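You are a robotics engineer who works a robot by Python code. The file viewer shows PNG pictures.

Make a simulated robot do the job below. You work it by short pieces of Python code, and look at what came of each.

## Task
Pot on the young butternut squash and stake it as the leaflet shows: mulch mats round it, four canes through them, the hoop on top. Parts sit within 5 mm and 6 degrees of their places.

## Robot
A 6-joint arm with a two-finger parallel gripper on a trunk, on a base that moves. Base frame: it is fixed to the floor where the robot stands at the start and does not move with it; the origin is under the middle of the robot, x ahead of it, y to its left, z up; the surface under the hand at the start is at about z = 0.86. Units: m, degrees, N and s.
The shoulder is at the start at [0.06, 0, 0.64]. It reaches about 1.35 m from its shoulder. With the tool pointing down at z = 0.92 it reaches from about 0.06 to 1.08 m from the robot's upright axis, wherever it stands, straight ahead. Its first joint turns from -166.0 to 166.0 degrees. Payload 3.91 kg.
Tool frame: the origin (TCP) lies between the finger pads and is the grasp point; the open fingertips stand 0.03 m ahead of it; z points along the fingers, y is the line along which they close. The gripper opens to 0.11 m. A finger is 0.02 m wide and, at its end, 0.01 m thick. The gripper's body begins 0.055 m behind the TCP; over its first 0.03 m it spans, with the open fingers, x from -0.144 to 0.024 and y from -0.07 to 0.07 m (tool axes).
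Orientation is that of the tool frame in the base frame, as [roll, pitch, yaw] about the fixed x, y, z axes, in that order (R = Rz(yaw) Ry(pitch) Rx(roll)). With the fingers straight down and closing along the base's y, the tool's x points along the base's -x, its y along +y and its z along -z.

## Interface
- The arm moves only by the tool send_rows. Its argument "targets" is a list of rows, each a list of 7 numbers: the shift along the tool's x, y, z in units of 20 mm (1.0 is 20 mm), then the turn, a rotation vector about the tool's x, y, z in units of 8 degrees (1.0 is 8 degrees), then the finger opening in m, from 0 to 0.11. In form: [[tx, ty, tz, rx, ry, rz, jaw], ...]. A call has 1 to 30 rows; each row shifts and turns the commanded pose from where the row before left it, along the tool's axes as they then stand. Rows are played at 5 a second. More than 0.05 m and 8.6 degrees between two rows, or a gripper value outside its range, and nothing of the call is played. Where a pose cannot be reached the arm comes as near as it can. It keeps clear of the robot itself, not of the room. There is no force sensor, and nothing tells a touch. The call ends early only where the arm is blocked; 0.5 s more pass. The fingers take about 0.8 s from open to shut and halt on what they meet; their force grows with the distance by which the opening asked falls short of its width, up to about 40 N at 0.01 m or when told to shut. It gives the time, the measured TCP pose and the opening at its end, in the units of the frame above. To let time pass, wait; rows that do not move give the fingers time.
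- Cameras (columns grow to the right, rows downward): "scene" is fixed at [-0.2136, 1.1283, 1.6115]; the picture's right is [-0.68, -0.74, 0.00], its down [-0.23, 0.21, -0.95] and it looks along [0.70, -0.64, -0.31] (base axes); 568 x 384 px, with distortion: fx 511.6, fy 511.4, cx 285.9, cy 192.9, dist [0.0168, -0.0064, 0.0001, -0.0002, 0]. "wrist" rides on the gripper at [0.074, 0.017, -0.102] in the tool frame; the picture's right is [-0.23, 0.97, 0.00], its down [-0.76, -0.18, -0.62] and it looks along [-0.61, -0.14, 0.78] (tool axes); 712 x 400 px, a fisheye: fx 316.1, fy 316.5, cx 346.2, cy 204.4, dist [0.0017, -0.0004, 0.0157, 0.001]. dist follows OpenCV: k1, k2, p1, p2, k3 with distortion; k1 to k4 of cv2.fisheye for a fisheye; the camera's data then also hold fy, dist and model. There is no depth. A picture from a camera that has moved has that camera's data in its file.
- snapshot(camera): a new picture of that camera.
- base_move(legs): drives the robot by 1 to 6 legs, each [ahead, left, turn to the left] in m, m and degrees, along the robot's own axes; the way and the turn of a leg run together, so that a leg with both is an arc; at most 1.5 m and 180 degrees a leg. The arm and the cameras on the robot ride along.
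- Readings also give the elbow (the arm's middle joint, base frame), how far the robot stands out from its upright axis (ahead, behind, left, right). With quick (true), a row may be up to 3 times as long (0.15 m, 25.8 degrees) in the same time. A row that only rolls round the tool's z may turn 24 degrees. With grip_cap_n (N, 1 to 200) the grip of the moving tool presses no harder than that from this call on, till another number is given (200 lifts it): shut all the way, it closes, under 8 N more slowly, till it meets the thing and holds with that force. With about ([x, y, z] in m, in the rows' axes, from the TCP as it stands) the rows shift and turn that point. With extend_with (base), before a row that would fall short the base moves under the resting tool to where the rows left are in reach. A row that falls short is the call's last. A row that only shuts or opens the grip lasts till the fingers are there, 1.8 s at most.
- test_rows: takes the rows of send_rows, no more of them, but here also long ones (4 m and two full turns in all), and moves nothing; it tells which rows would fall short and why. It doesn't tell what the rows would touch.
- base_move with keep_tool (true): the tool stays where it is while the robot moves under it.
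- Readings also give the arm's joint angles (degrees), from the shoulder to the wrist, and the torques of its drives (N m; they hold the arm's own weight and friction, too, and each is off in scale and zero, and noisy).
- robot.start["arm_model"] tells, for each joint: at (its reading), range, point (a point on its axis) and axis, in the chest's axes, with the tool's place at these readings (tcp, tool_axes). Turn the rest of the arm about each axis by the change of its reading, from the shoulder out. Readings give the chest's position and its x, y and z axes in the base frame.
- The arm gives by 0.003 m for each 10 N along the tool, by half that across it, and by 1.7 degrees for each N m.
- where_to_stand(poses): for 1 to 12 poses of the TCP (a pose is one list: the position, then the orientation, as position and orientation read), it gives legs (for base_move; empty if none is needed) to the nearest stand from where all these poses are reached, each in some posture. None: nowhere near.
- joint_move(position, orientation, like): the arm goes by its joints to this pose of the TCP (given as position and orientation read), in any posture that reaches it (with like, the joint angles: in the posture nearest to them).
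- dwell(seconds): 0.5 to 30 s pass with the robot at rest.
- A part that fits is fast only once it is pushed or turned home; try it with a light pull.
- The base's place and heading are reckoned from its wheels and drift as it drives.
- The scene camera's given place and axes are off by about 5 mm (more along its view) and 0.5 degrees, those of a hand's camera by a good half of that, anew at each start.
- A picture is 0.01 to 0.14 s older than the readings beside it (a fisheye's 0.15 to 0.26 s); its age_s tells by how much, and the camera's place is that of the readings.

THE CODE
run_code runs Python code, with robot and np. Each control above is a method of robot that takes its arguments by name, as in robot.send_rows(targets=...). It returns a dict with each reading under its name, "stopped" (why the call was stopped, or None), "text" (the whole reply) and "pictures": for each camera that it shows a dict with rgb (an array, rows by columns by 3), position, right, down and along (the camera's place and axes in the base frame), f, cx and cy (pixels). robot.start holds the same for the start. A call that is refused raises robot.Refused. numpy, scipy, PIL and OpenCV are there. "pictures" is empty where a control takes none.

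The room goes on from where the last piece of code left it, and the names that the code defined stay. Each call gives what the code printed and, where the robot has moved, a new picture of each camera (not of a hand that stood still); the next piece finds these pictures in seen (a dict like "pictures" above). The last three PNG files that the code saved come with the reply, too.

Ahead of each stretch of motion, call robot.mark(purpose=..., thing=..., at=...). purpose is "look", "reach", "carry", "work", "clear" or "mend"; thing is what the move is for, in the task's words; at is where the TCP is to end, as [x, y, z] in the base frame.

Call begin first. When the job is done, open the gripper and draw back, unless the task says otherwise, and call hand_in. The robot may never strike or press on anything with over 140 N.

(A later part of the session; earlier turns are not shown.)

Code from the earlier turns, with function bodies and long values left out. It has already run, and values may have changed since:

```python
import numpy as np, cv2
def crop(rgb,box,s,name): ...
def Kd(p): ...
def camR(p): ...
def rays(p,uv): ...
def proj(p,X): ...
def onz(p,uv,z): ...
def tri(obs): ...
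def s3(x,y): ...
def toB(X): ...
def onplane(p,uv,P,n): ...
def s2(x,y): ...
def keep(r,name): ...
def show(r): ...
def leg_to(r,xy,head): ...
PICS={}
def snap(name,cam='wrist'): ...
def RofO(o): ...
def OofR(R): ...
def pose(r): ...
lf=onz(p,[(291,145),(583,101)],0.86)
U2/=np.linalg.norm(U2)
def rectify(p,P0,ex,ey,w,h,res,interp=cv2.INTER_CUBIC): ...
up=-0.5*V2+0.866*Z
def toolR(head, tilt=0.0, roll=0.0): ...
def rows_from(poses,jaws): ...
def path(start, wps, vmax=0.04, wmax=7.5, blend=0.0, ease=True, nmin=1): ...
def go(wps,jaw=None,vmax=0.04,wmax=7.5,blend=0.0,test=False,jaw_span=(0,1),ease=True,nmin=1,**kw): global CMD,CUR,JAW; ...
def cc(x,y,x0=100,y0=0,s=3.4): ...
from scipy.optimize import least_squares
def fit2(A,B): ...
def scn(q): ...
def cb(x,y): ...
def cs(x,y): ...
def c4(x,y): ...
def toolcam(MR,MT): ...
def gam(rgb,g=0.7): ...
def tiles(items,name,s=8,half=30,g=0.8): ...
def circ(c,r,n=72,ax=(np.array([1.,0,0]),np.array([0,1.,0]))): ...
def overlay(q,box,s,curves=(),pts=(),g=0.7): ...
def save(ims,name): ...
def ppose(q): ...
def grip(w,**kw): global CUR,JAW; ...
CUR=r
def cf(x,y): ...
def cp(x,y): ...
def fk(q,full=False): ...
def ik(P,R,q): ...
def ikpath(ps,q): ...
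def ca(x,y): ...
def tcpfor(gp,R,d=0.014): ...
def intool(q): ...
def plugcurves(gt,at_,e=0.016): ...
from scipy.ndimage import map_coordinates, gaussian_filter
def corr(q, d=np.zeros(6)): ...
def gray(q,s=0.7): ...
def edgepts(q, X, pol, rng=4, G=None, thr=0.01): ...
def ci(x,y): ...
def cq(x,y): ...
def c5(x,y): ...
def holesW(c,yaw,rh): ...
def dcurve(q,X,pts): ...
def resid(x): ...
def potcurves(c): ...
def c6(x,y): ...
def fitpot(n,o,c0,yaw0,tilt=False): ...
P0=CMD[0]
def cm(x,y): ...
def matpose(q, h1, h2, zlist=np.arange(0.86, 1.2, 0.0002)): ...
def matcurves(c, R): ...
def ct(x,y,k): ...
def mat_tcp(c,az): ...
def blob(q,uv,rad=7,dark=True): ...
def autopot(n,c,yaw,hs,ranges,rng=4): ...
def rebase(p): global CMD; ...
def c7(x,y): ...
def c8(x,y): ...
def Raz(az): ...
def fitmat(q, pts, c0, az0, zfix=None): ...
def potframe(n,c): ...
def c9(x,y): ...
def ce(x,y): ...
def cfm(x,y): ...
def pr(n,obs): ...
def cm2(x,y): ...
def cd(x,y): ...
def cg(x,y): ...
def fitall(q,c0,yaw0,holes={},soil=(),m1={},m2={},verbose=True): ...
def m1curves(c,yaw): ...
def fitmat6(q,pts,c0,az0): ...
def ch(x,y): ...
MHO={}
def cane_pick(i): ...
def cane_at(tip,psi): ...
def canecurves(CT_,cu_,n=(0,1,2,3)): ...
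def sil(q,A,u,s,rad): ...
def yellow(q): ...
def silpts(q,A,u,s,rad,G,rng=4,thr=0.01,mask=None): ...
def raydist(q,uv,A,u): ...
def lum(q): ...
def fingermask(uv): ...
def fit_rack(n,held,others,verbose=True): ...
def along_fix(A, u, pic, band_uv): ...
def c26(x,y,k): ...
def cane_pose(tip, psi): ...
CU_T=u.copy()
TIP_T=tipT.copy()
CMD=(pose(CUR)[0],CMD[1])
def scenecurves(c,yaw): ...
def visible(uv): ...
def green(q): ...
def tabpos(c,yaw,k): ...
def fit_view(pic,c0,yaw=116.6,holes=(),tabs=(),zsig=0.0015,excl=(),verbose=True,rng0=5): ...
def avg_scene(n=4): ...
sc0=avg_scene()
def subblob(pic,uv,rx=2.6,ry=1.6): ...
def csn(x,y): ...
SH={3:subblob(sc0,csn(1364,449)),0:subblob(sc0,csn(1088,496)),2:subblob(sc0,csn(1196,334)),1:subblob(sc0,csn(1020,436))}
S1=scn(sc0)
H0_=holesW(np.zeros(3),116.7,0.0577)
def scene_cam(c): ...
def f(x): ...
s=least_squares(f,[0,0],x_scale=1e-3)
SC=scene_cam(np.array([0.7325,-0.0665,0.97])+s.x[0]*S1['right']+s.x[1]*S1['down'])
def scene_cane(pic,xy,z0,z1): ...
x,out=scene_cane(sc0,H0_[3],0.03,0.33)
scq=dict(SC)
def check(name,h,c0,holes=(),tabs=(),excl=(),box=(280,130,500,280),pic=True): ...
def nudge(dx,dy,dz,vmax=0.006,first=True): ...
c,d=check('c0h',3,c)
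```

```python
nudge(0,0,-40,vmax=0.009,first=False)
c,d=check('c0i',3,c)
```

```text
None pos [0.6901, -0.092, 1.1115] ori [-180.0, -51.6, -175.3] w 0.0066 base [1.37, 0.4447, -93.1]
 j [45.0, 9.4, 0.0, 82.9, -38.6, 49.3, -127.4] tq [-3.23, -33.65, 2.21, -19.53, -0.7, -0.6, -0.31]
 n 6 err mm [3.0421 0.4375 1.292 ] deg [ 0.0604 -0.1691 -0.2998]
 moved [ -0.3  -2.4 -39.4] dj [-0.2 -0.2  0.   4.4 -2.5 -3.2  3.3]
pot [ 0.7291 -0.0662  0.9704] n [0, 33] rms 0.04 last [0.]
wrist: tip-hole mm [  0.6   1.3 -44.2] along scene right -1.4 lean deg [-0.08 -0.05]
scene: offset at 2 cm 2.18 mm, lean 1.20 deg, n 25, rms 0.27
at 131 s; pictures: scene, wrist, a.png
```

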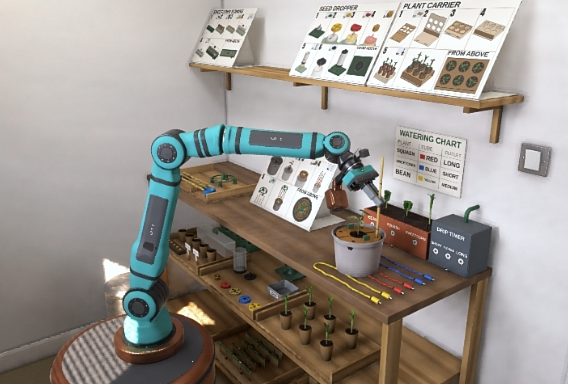

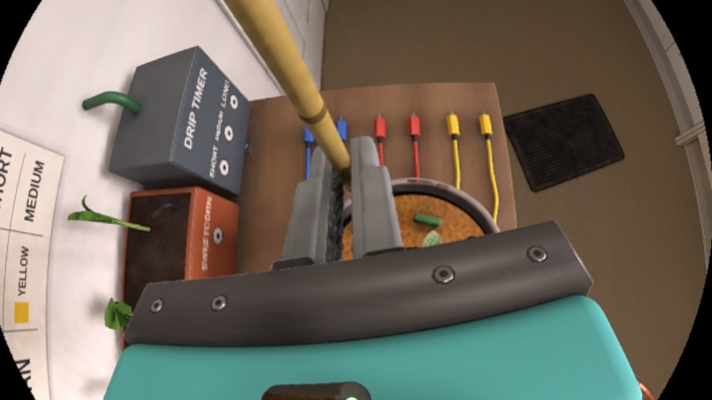

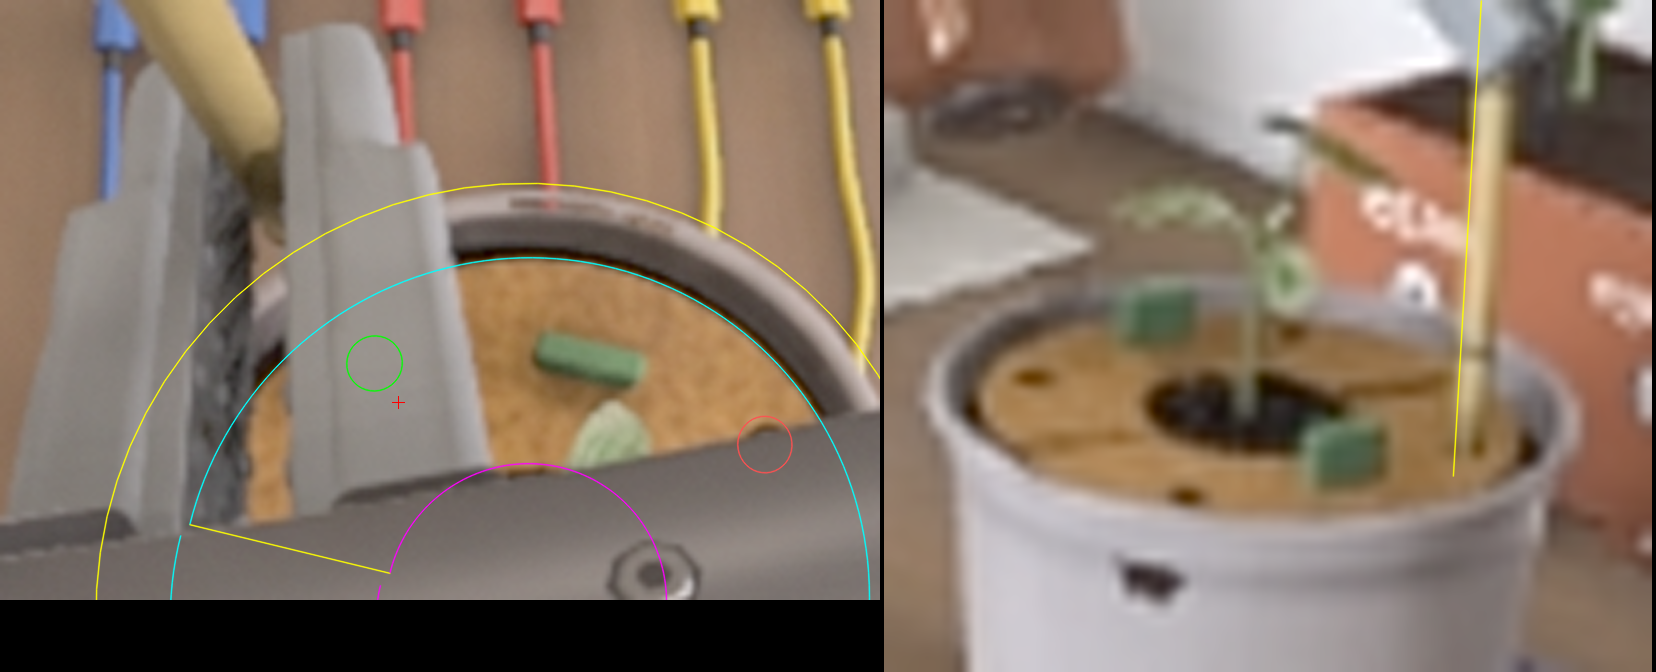

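```python
nudge(0,0,-20,vmax=0.007,first=False)
c,d=check('c0j',3,c)
```

```text
None pos [0.69, -0.0916, 1.0913] ori [-179.8, -51.9, -175.4] w 0.0066 base [1.37, 0.4447, -93.1]
 j [45.0, 9.2, 0.0, 85.3, -40.0, 47.5, -125.3] tq [-2.75, -30.32, 2.16, -16.89, -0.38, 0.3, -0.35]
 n 5 err mm [2.9421 0.8375 1.092 ] deg [-0.088   0.1195 -0.2427]
 moved [ -0.1   0.4 -20.2] dj [ 0.  -0.2  0.   2.4 -1.4 -1.8  2.1]
pot [ 0.7286 -0.0673  0.9707] n [0, 35] rms 0.06 last [0.1]
wrist: tip-hole mm [  1.2   1.  -63.3] along scene right -1.5 lean deg [ 0.08 -0.04]
scene: offset at 2 cm 2.18 mm, lean 0.13 deg, n 22, rms 0.54
at 133 s; pictures: scene, wrist, a.png
```

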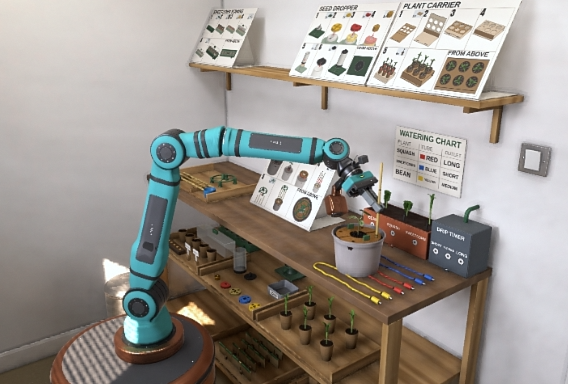

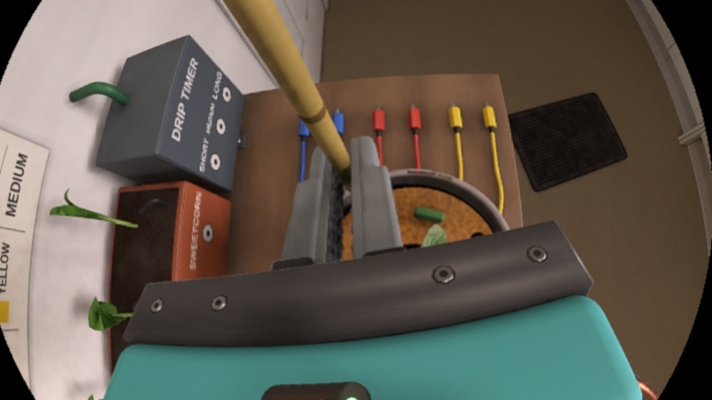

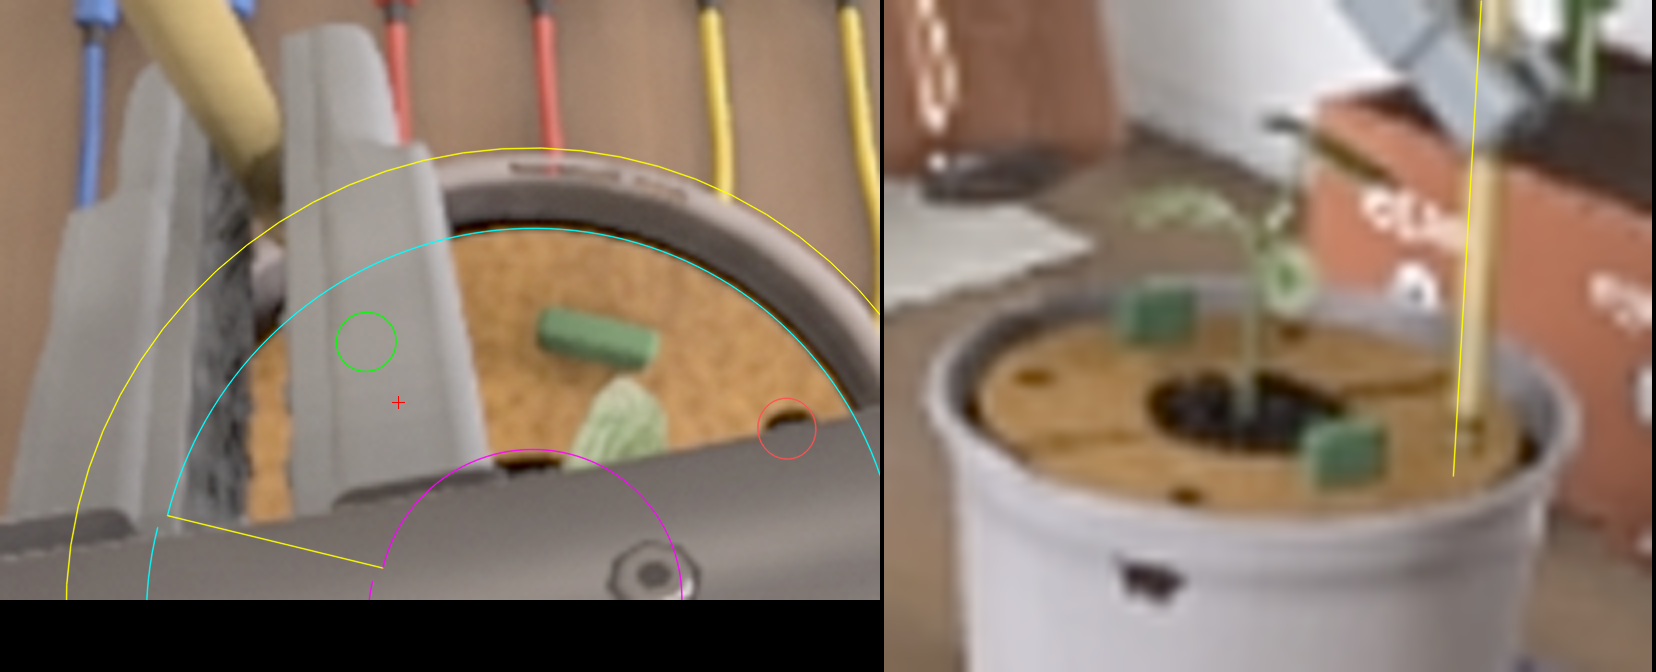

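```python
nudge(0,0,-4,vmax=0.007,first=False)
c,d=check('c0k',3,c)
```

```text
None pos [0.6917, -0.0921, 1.0924] ori [179.9, -52.1, -175.1] w 0.0066 base [1.37, 0.4447, -93.1]
 j [44.9, 9.3, 0.0, 85.3, -40.4, 47.4, -125.0] tq [-2.83, -22.66, 2.64, -9.68, 0.37, 1.09, -0.19]
 n 1 err mm [4.6421 0.3375 6.192 ] deg [ 0.079   0.3344 -0.1788]
 moved [ 1.7 -0.5  1.1] dj [-0.1  0.1  0.   0.  -0.4 -0.1  0.3]
pot [ 0.7306 -0.067   0.9708] n [0, 35] rms 0.05 last [0.]
wrist: tip-hole mm [  0.9   1.  -64.3] along scene right -1.3 lean deg [0.32 0.07]
scene: offset at 2 cm 2.27 mm, lean -0.20 deg, n 22, rms 0.55
at 134 s; pictures: scene, wrist, a.png
```

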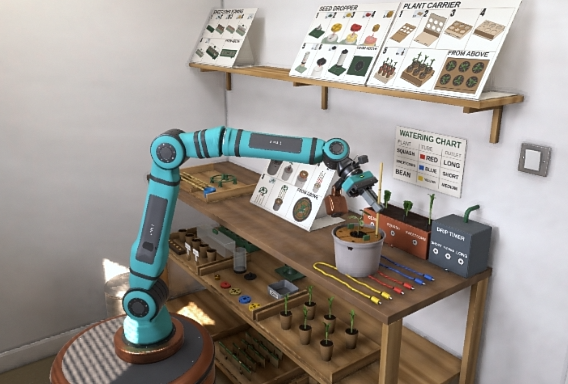

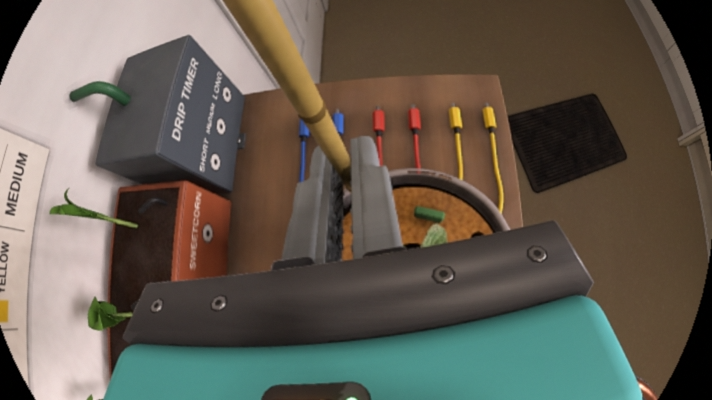

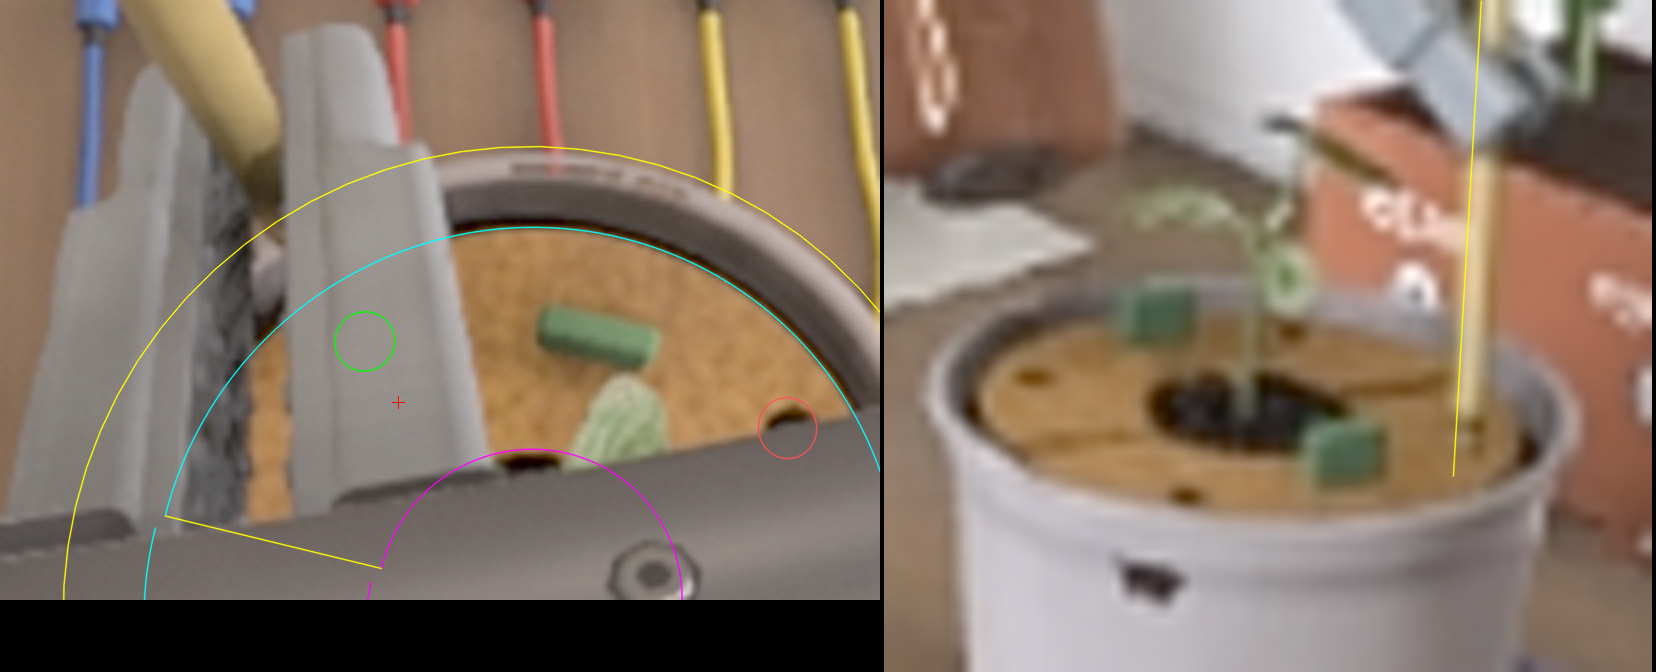

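```python
nudge(0,0,7.5,vmax=0.007,first=False)
c,d=check('c0l',3,c)
```

```text
None pos [0.6915, -0.0914, 1.0945] ori [-179.7, -51.8, -175.4] w 0.0066 base [1.37, 0.4447, -93.1]
 j [45.0, 9.2, 0.0, 85.0, -39.7, 47.6, -125.6] tq [-3.04, -34.9, 1.88, -20.27, -0.95, -0.35, -0.36]
 n 3 err mm [4.4421 1.0375 0.792 ] deg [-0.1414  0.0147 -0.1642]
 moved [-0.2  0.7  2.1] dj [ 0.1 -0.1  0.  -0.3  0.7  0.2 -0.6]
pot [ 0.7287 -0.0675  0.971 ] n [0, 35] rms 0.06 last [0.1]
wrist: tip-hole mm [  1.    0.8 -61.6] along scene right -1.3 lean deg [0.07 0.17]
scene: offset at 2 cm 2.03 mm, lean 0.62 deg, n 24, rms 0.53
at 135 s; pictures: scene, wrist, a.png
```

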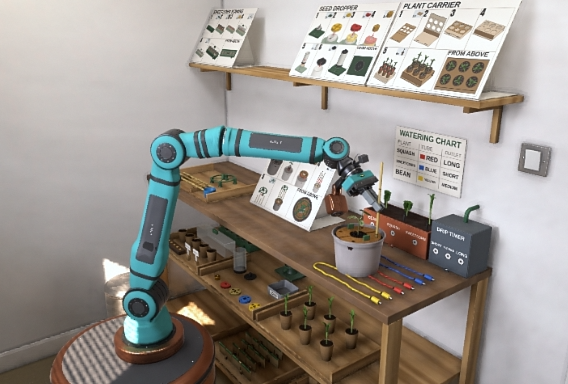

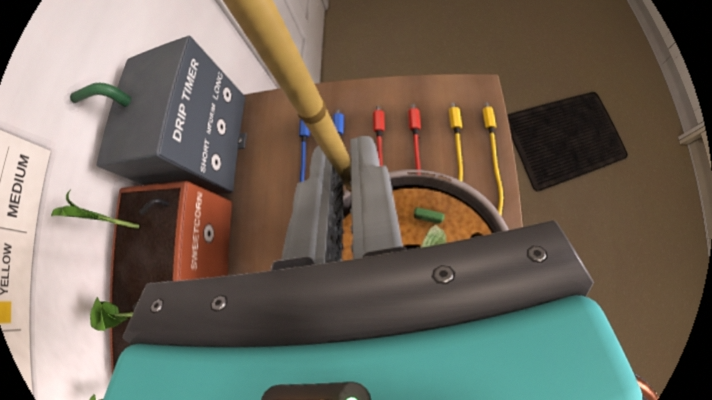

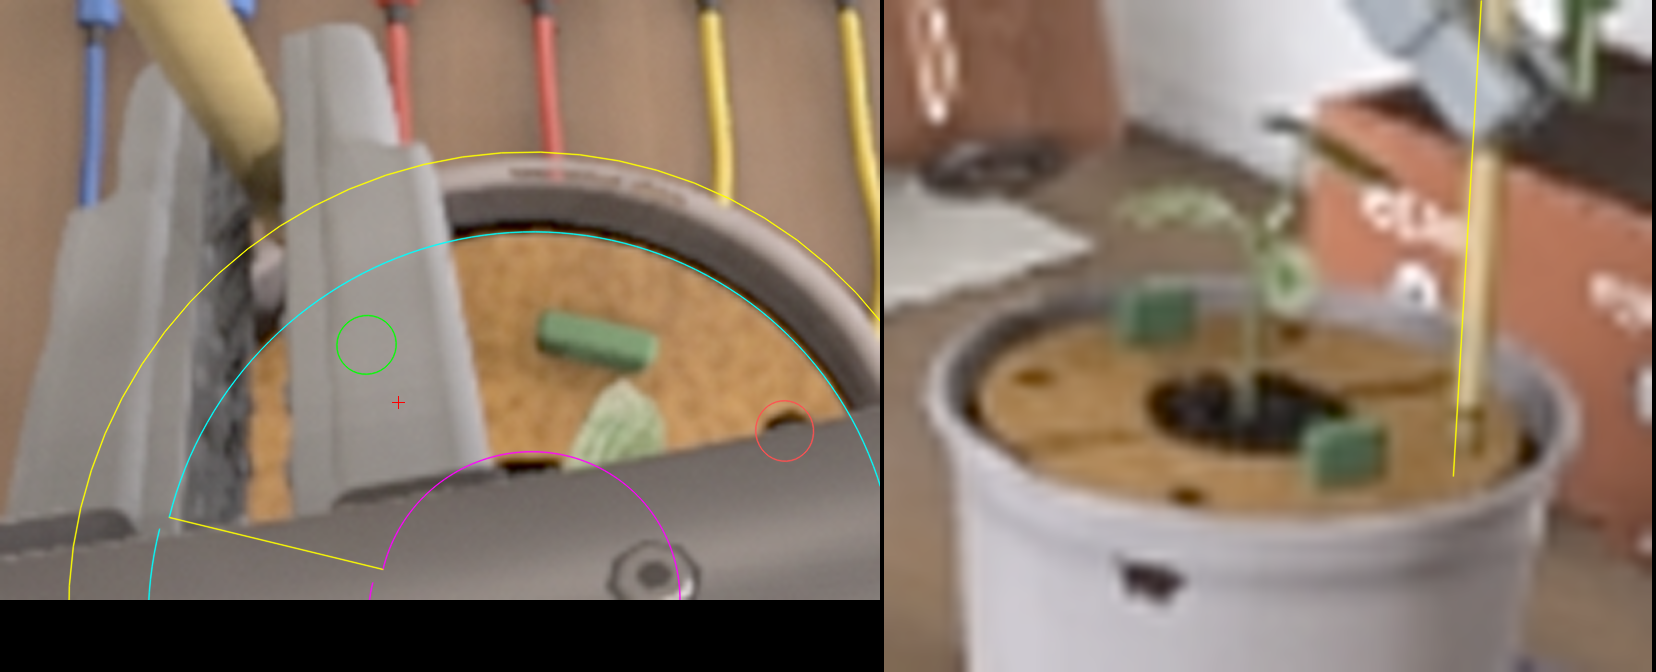

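```python
P,R=CMD; p0=pose(CUR)[0]
r=go([(P+[0,0,0.012],R),(P+[0,0,-0.015],R)],vmax=0.007)
c,d=check('c0m',3,c)
```

```text
None pos [0.6935, -0.0907, 1.0917] ori [-179.8, -53.1, -175.3] w 0.0066 base [1.37, 0.4447, -93.1]
 j [44.7, 9.1, 0.0, 85.9, -41.7, 46.6, -123.8] tq [-3.28, -10.74, 1.94, 0.92, 1.71, 3.1, -0.25]
 n 8 err mm [ 6.4421  1.7375 12.992 ] deg [-0.1879  1.3153 -0.1419]
pot [ 0.7308 -0.0678  0.9712] n [0, 35] rms 0.05 last [0.]
wrist: tip-hole mm [ -0.3   1.1 -64.7] along scene right -0.6 lean deg [1.26 0.18]
scene: offset at 2 cm 1.11 mm, lean -0.01 deg, n 22, rms 0.66
at 137 s; pictures: scene, wrist, a.png
```

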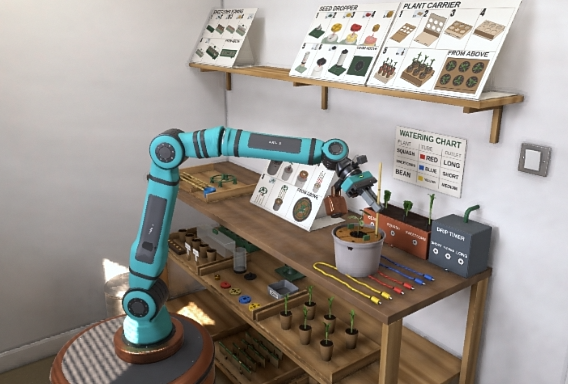

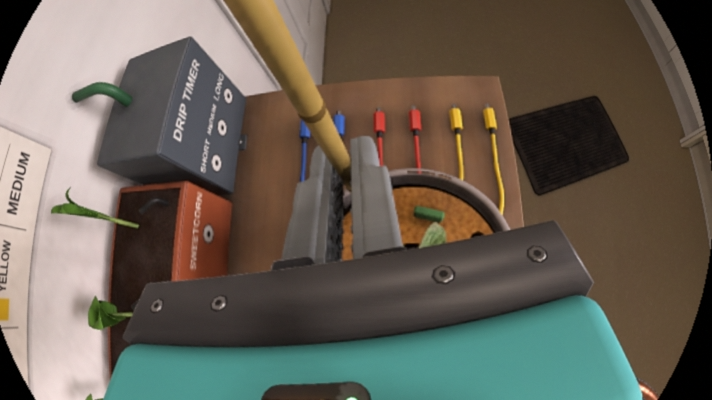

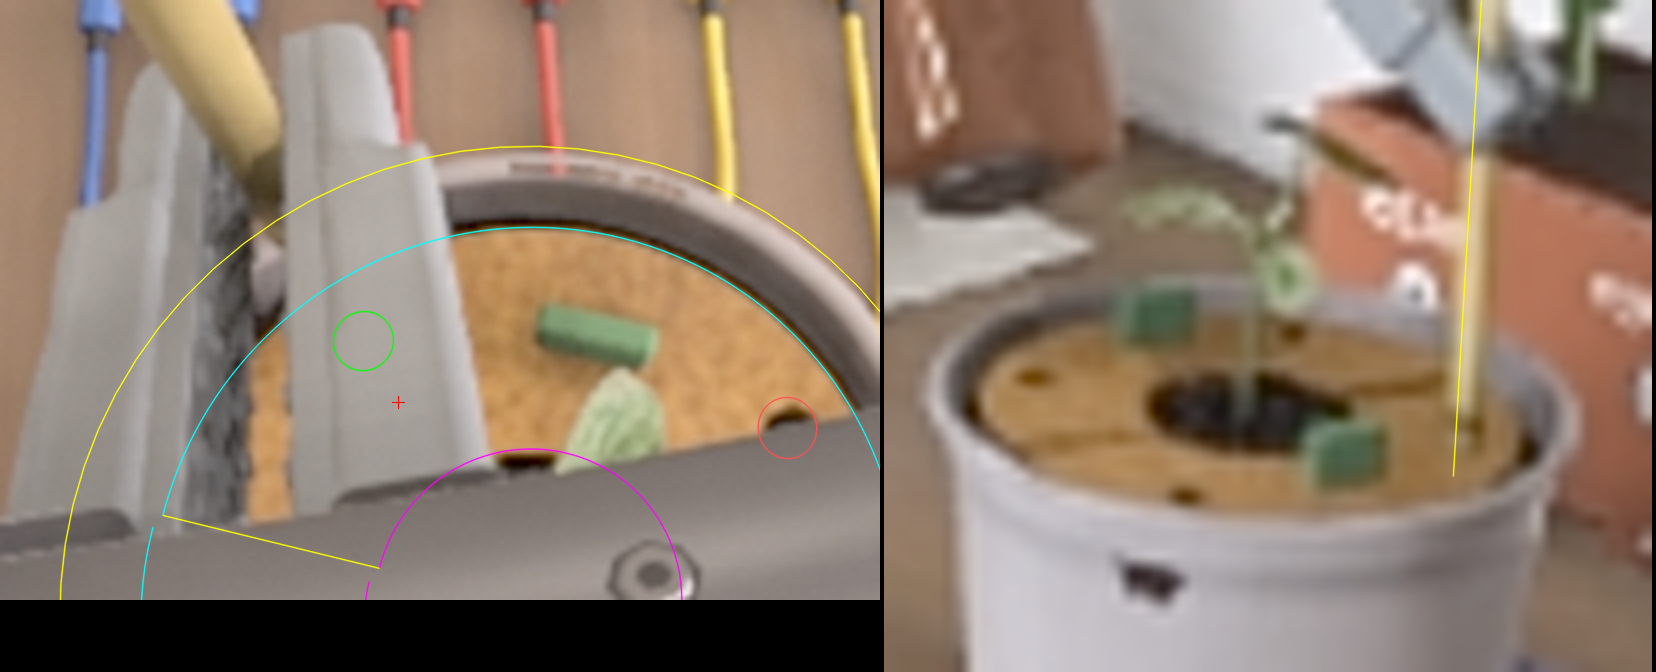

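```python
nudge(0,0,11.5,vmax=0.007,first=False)
p1_=snap('c0n')
P,R=CMD
r=go([(P+[0,0,0.005],R)],vmax=0.002,nmin=4,grip_cap_n=1.5)
c,d=check('c0o',3,c,pic=False)
save([overlay(PICS[k],(270,60,400,200),5) for k in('c0n','c0o')]+[overlay(PICS[k],(360,200,392,256),12) for k in('c0m_s','c0o_s')],'a.png')
```

```text
None pos [0.6908, -0.0921, 1.0926] ori [179.8, -52.1, -175.2] w 0.0066 base [1.37, 0.4447, -93.1]
 j [44.9, 9.3, 0.0, 85.2, -40.3, 47.5, -125.2] tq [-3.41, -32.74, 1.85, -17.62, -0.56, -0.12, -0.25]
 n 4 err mm [3.7421 0.3375 2.392 ] deg [ 0.1407  0.3396 -0.3575]
 moved [-2.7 -1.4  0.9] dj [ 0.2  0.2  0.  -0.7  1.4  0.9 -1.4]
None pos [0.6898, -0.0922, 1.0949] ori [179.8, -51.9, -175.2] w 0.0072 base [1.37, 0.4447, -93.1]
 j [45.0, 9.3, 0.0, 84.8, -39.9, 47.8, -125.7] tq [-2.85, -34.69, 2.46, -19.63, -0.61, -0.26, -0.28]
 n 4 err mm [ 2.7421  0.2375 -0.308 ] deg [ 0.1581  0.1403 -0.3572]
pot [ 0.7304 -0.0655  0.9714] n [0, 35] rms 0.06 last [0.1]
wrist: tip-hole mm [  0.7   0.8 -61.6] along scene right -1.1 lean deg [ 0.06 -0.17]
scene: offset at 2 cm 2.23 mm, lean 1.09 deg, n 24, rms 0.77
at 139 s; pictures: scene, wrist
```

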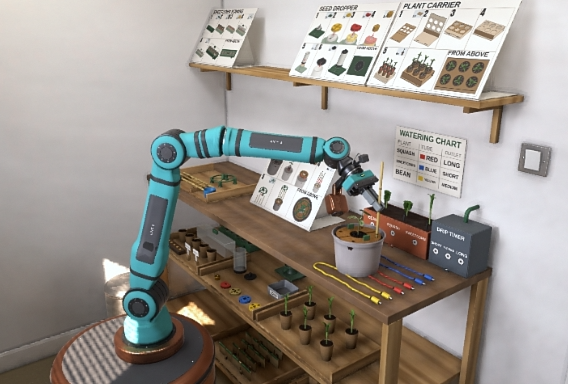

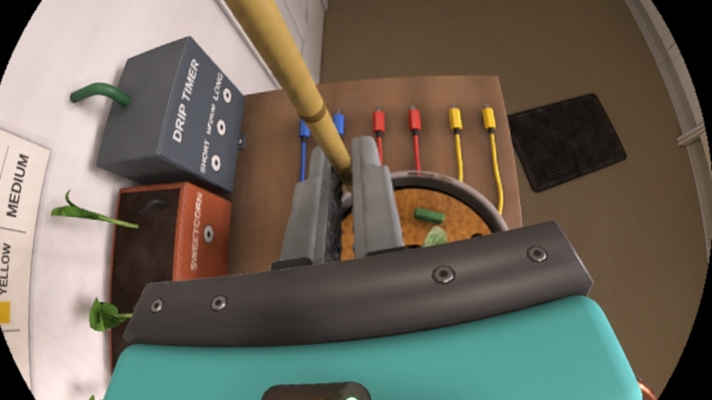

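```python
save([overlay(PICS[k],(280,80,380,190),5) for k in('c0n','c0o')]+[overlay(PICS[k],(364,200,388,250),12) for k in('c0m_s','c0o_s')],'a.png')
```

```text
at 139 s; pictures: a.png
```

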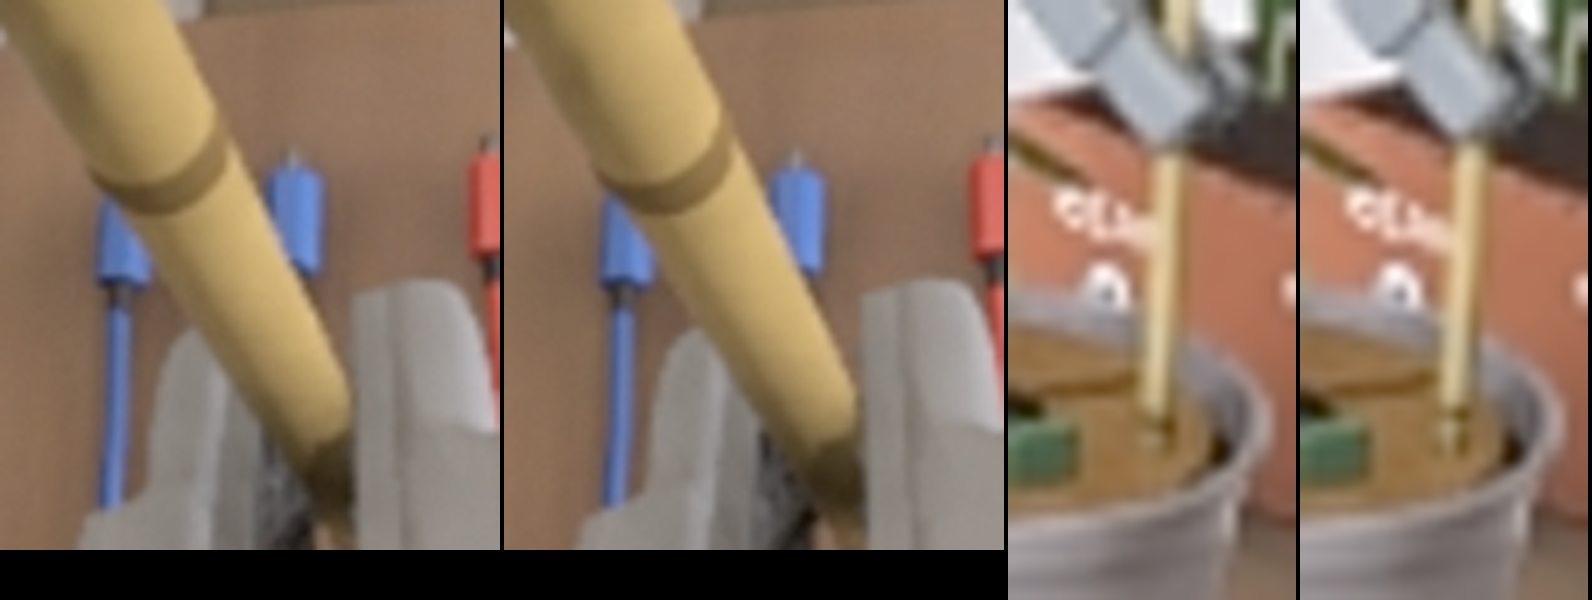

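```python
ims=[]
for n in('leaf','fall6'):
    q=corr(PICS[n]); im=rectify(q,P0-0.145*U2-0.17*up,-U2,-up,0.085,0.135,0.0001,cv2.INTER_LANCZOS4); ims.append(im)
save(ims,'a.png')
# the real hoop
qa=corr(PICS['mat1a']); qt=corr(PICS['tray0']); qc=corr(PICS['c0a']); qb=corr(PICS['c0b'])
save([overlay(PICS['mat1a'],(440,0,630,180),4.5),overlay(PICS['c0d'],(0,50,160,210),5)],'b.png')
```

```text
at 139 s; pictures: a.png, b.png
```

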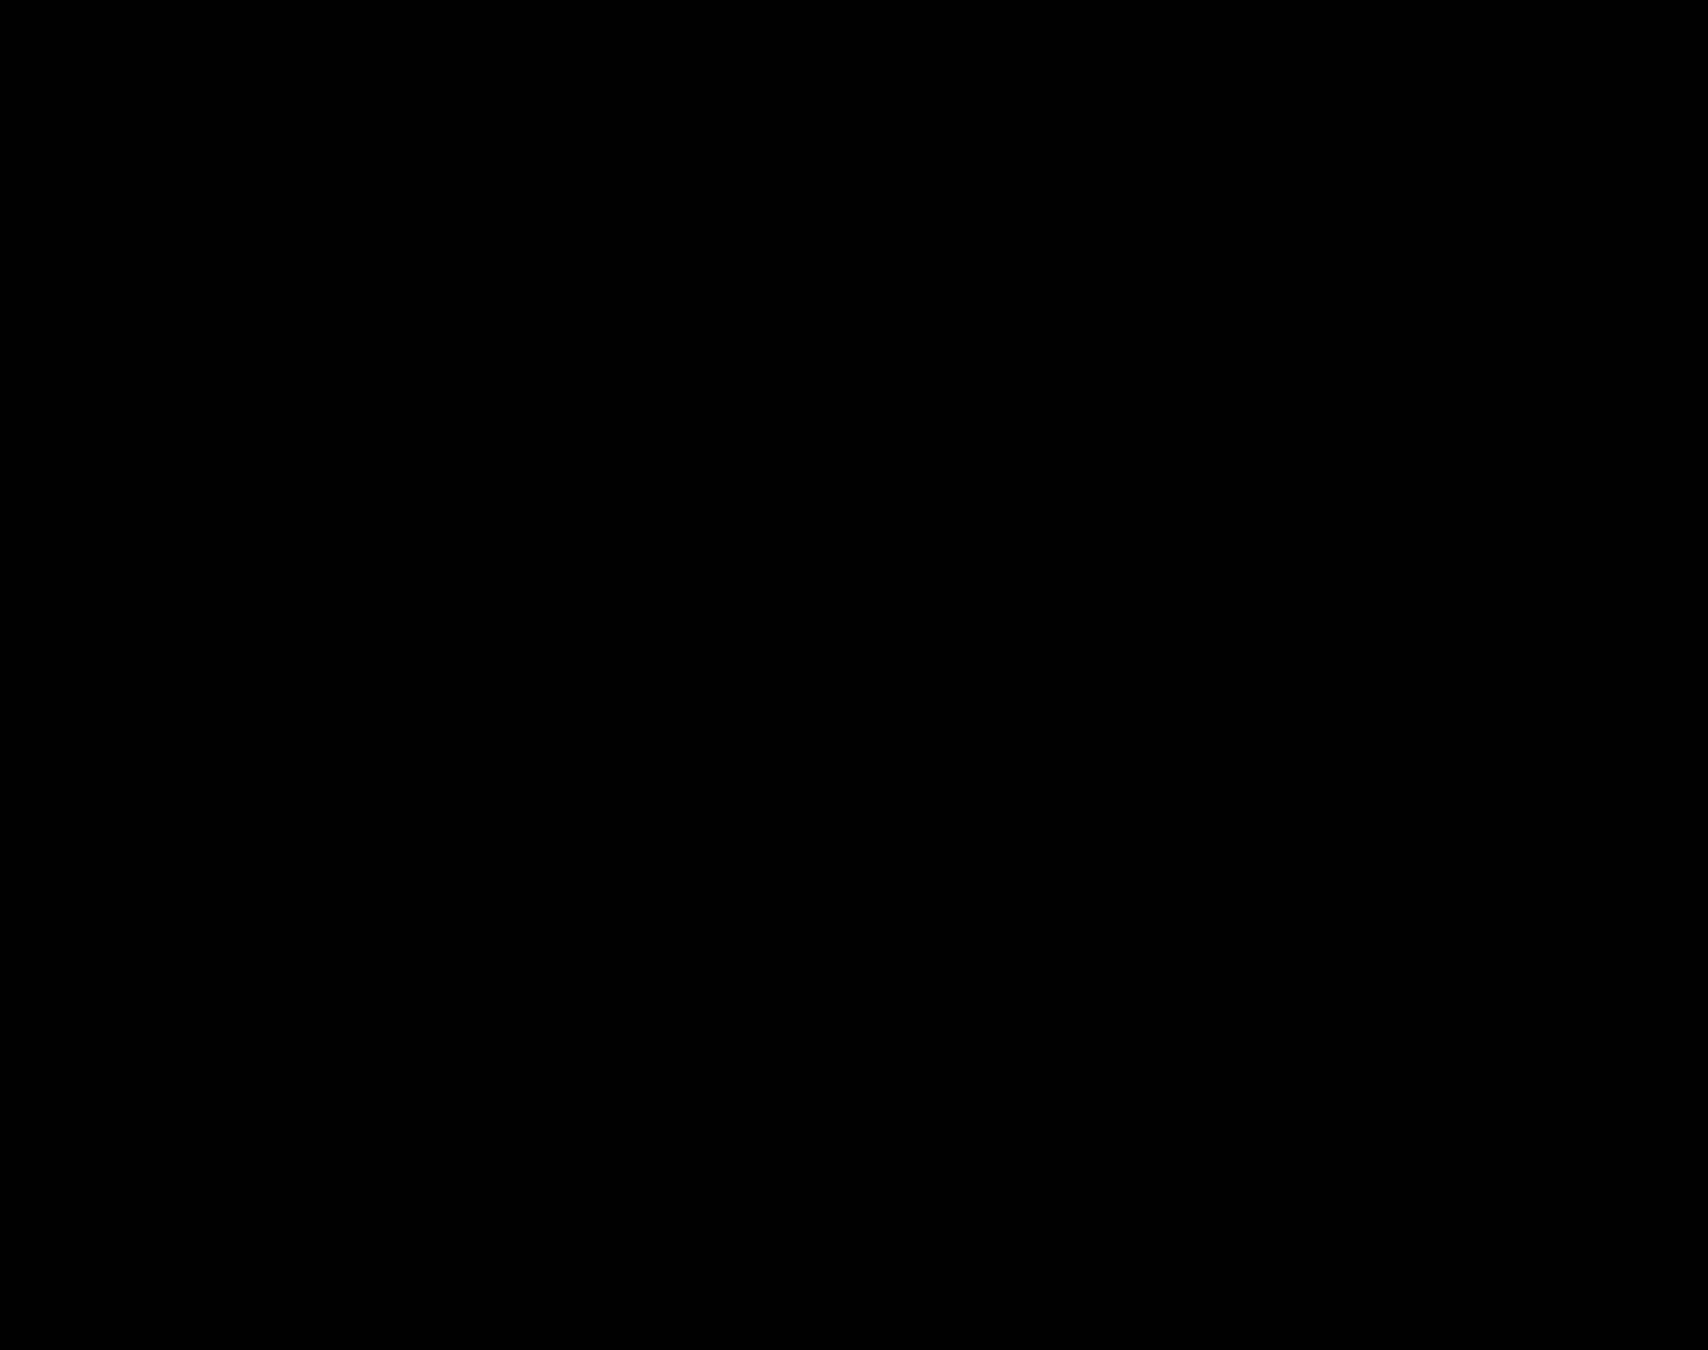

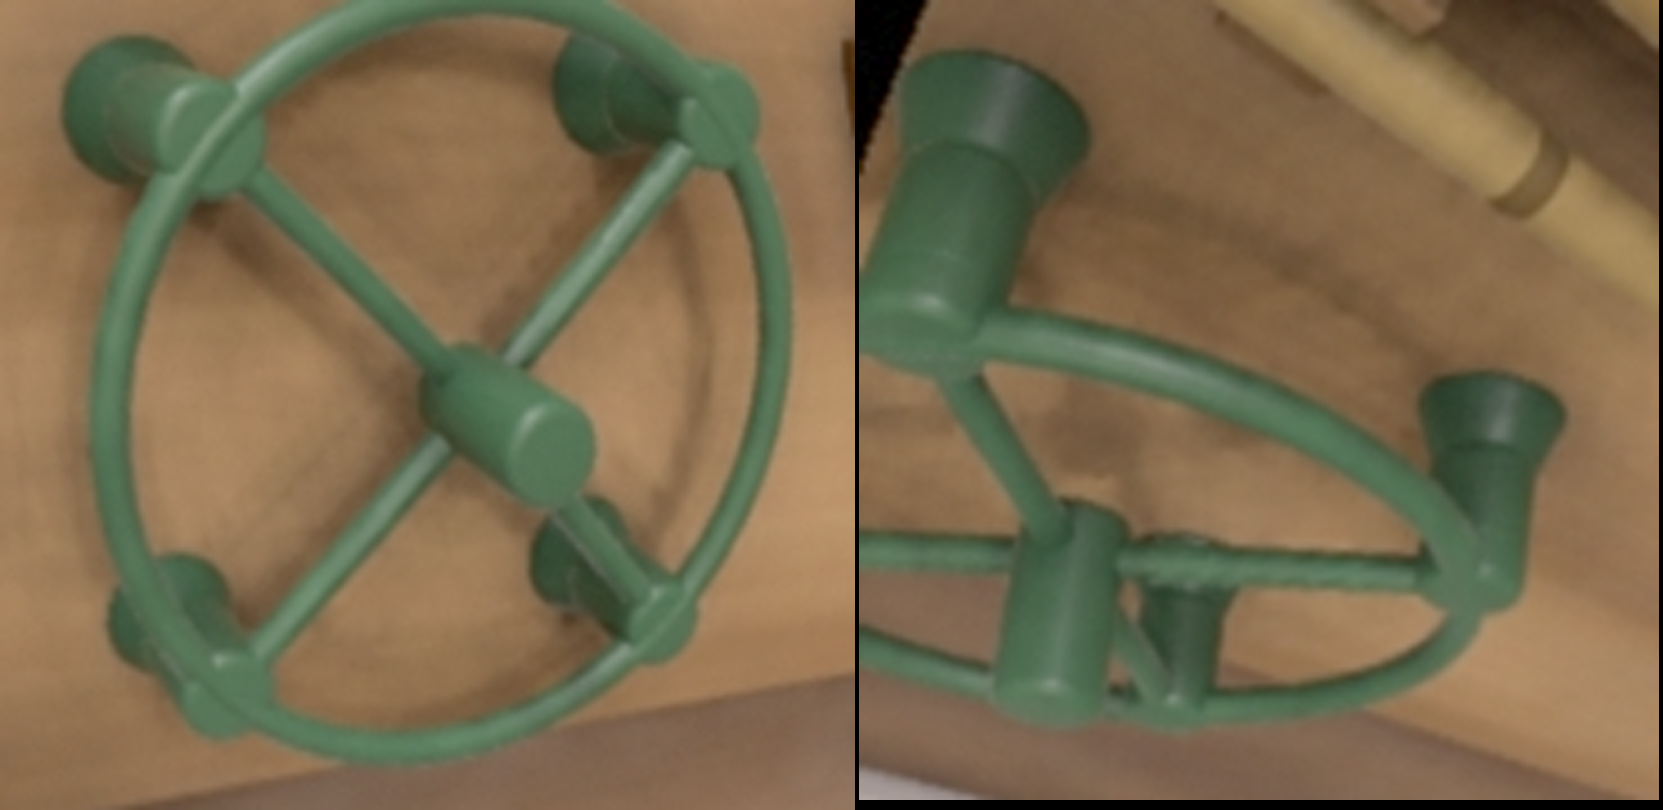

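```python
LP0=lf[1]+0.31*up+0.01*U2
ims=[]
for n in('leaf','fall6'):
    im=rectify(PICS[n],LP0-0.155*U2-0.17*up,-U2,-up,0.085,0.125,0.0001,cv2.INTER_LANCZOS4); ims.append(im)
save(ims,'a.png')
def ha(x,y): return cc(x,y,440,0,4.5)
def hb(x,y): return cc(x-859,y,0,50,5)
qa=corr(PICS['mat1a']); qd=corr(PICS['c0d']); qt=corr(PICS['tray0'])
# socket order: 0 near-front(-x,+y), 1 far-front, 2 far-back, 3 near-back
def hoopmodel(x):
    c=x[:3]; S=holesW(c,x[3],0.0577); return dict(top=S+[0,0,x[4]],bot=S,knob=c+[0,0,x[5]])
obs=[(qa,'top',0,ha(213,140)),(qa,'top',1,ha(720,115)),(qa,'top',2,ha(660,625)),(qa,'top',3,ha(228,695)),(qa,'bot',0,ha(133,108)),(qa,'knob',0,ha(552,455)),
     (qt,'top',0,cc(851,533)),(qt,'top',1,cc(1077,547)),(qt,'top',2,cc(1042,720)),(qt,'top',3,cc(839,715)),(qt,'bot',0,cc(850,500)),(qt,'bot',1,cc(1068,512)),(qt,'knob',0,cc(957,658))]
def f(x):
    M=hoopmodel(x); res=[]
    for q,k,i,uv in obs:
        X=M[k] if k=='knob' else M[k][i]; X=X+(x[6:9] if q is qt else 0); res+=list(proj(q,[X])[0]-uv)
    return np.r_[res,x[6:9]/0.003]
s=least_squares(f,np.r_[1.769,-0.243,0.87,131,0.028,0.045,0,0,0],x_scale=[1e-3]*3+[1]+[1e-3]*5); print(s.x,np.round(s.fun,1)); HX=s.x
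def hoopcurves(c,R,hs=None,hk=None):
    hs=hs or HX[4]; hk=hk or HX[5]; ax=(R[:,0],R[:,1]); out=[circ(c+R[:,2]*(hs-0.002),0.0577,72,ax),circ(c+R[:,2]*hk,0.007,30,ax)]
    for k in range(4):
        a=np.radians(45+90*k); S=c+0.0577*(np.cos(a)*R[:,0]+np.sin(a)*R[:,1]); out+=[circ(S,0.0095,30,ax),circ(S+R[:,2]*hs,0.0067,30,ax)]
    return out
Rh=Raz(HX[3]-135)
save([overlay(qa,(440,0,630,180),4.5,hoopcurves(HX[:3],Rh)),overlay(qd,(0,50,160,210),5,hoopcurves(HX[:3],Rh))],'b.png')
```

```text
[  1.7669  -0.243    0.8697 130.9378   0.0266   0.0442   0.0024   0.001   -0.0015] [-0.4 -0.6 -0.2  0.4  0.5 -0.2  0.3  0.3  0.6  0.5 -0.4 -0.3 -0.   0.   0.4 -0.1 -0.1  0.6 -0.1 -0.5  0.1 -0.7 -0.7 -0.3  0.1  1.1  0.8  0.3 -0.5]
at 139 s; pictures: a.png, b.png
```

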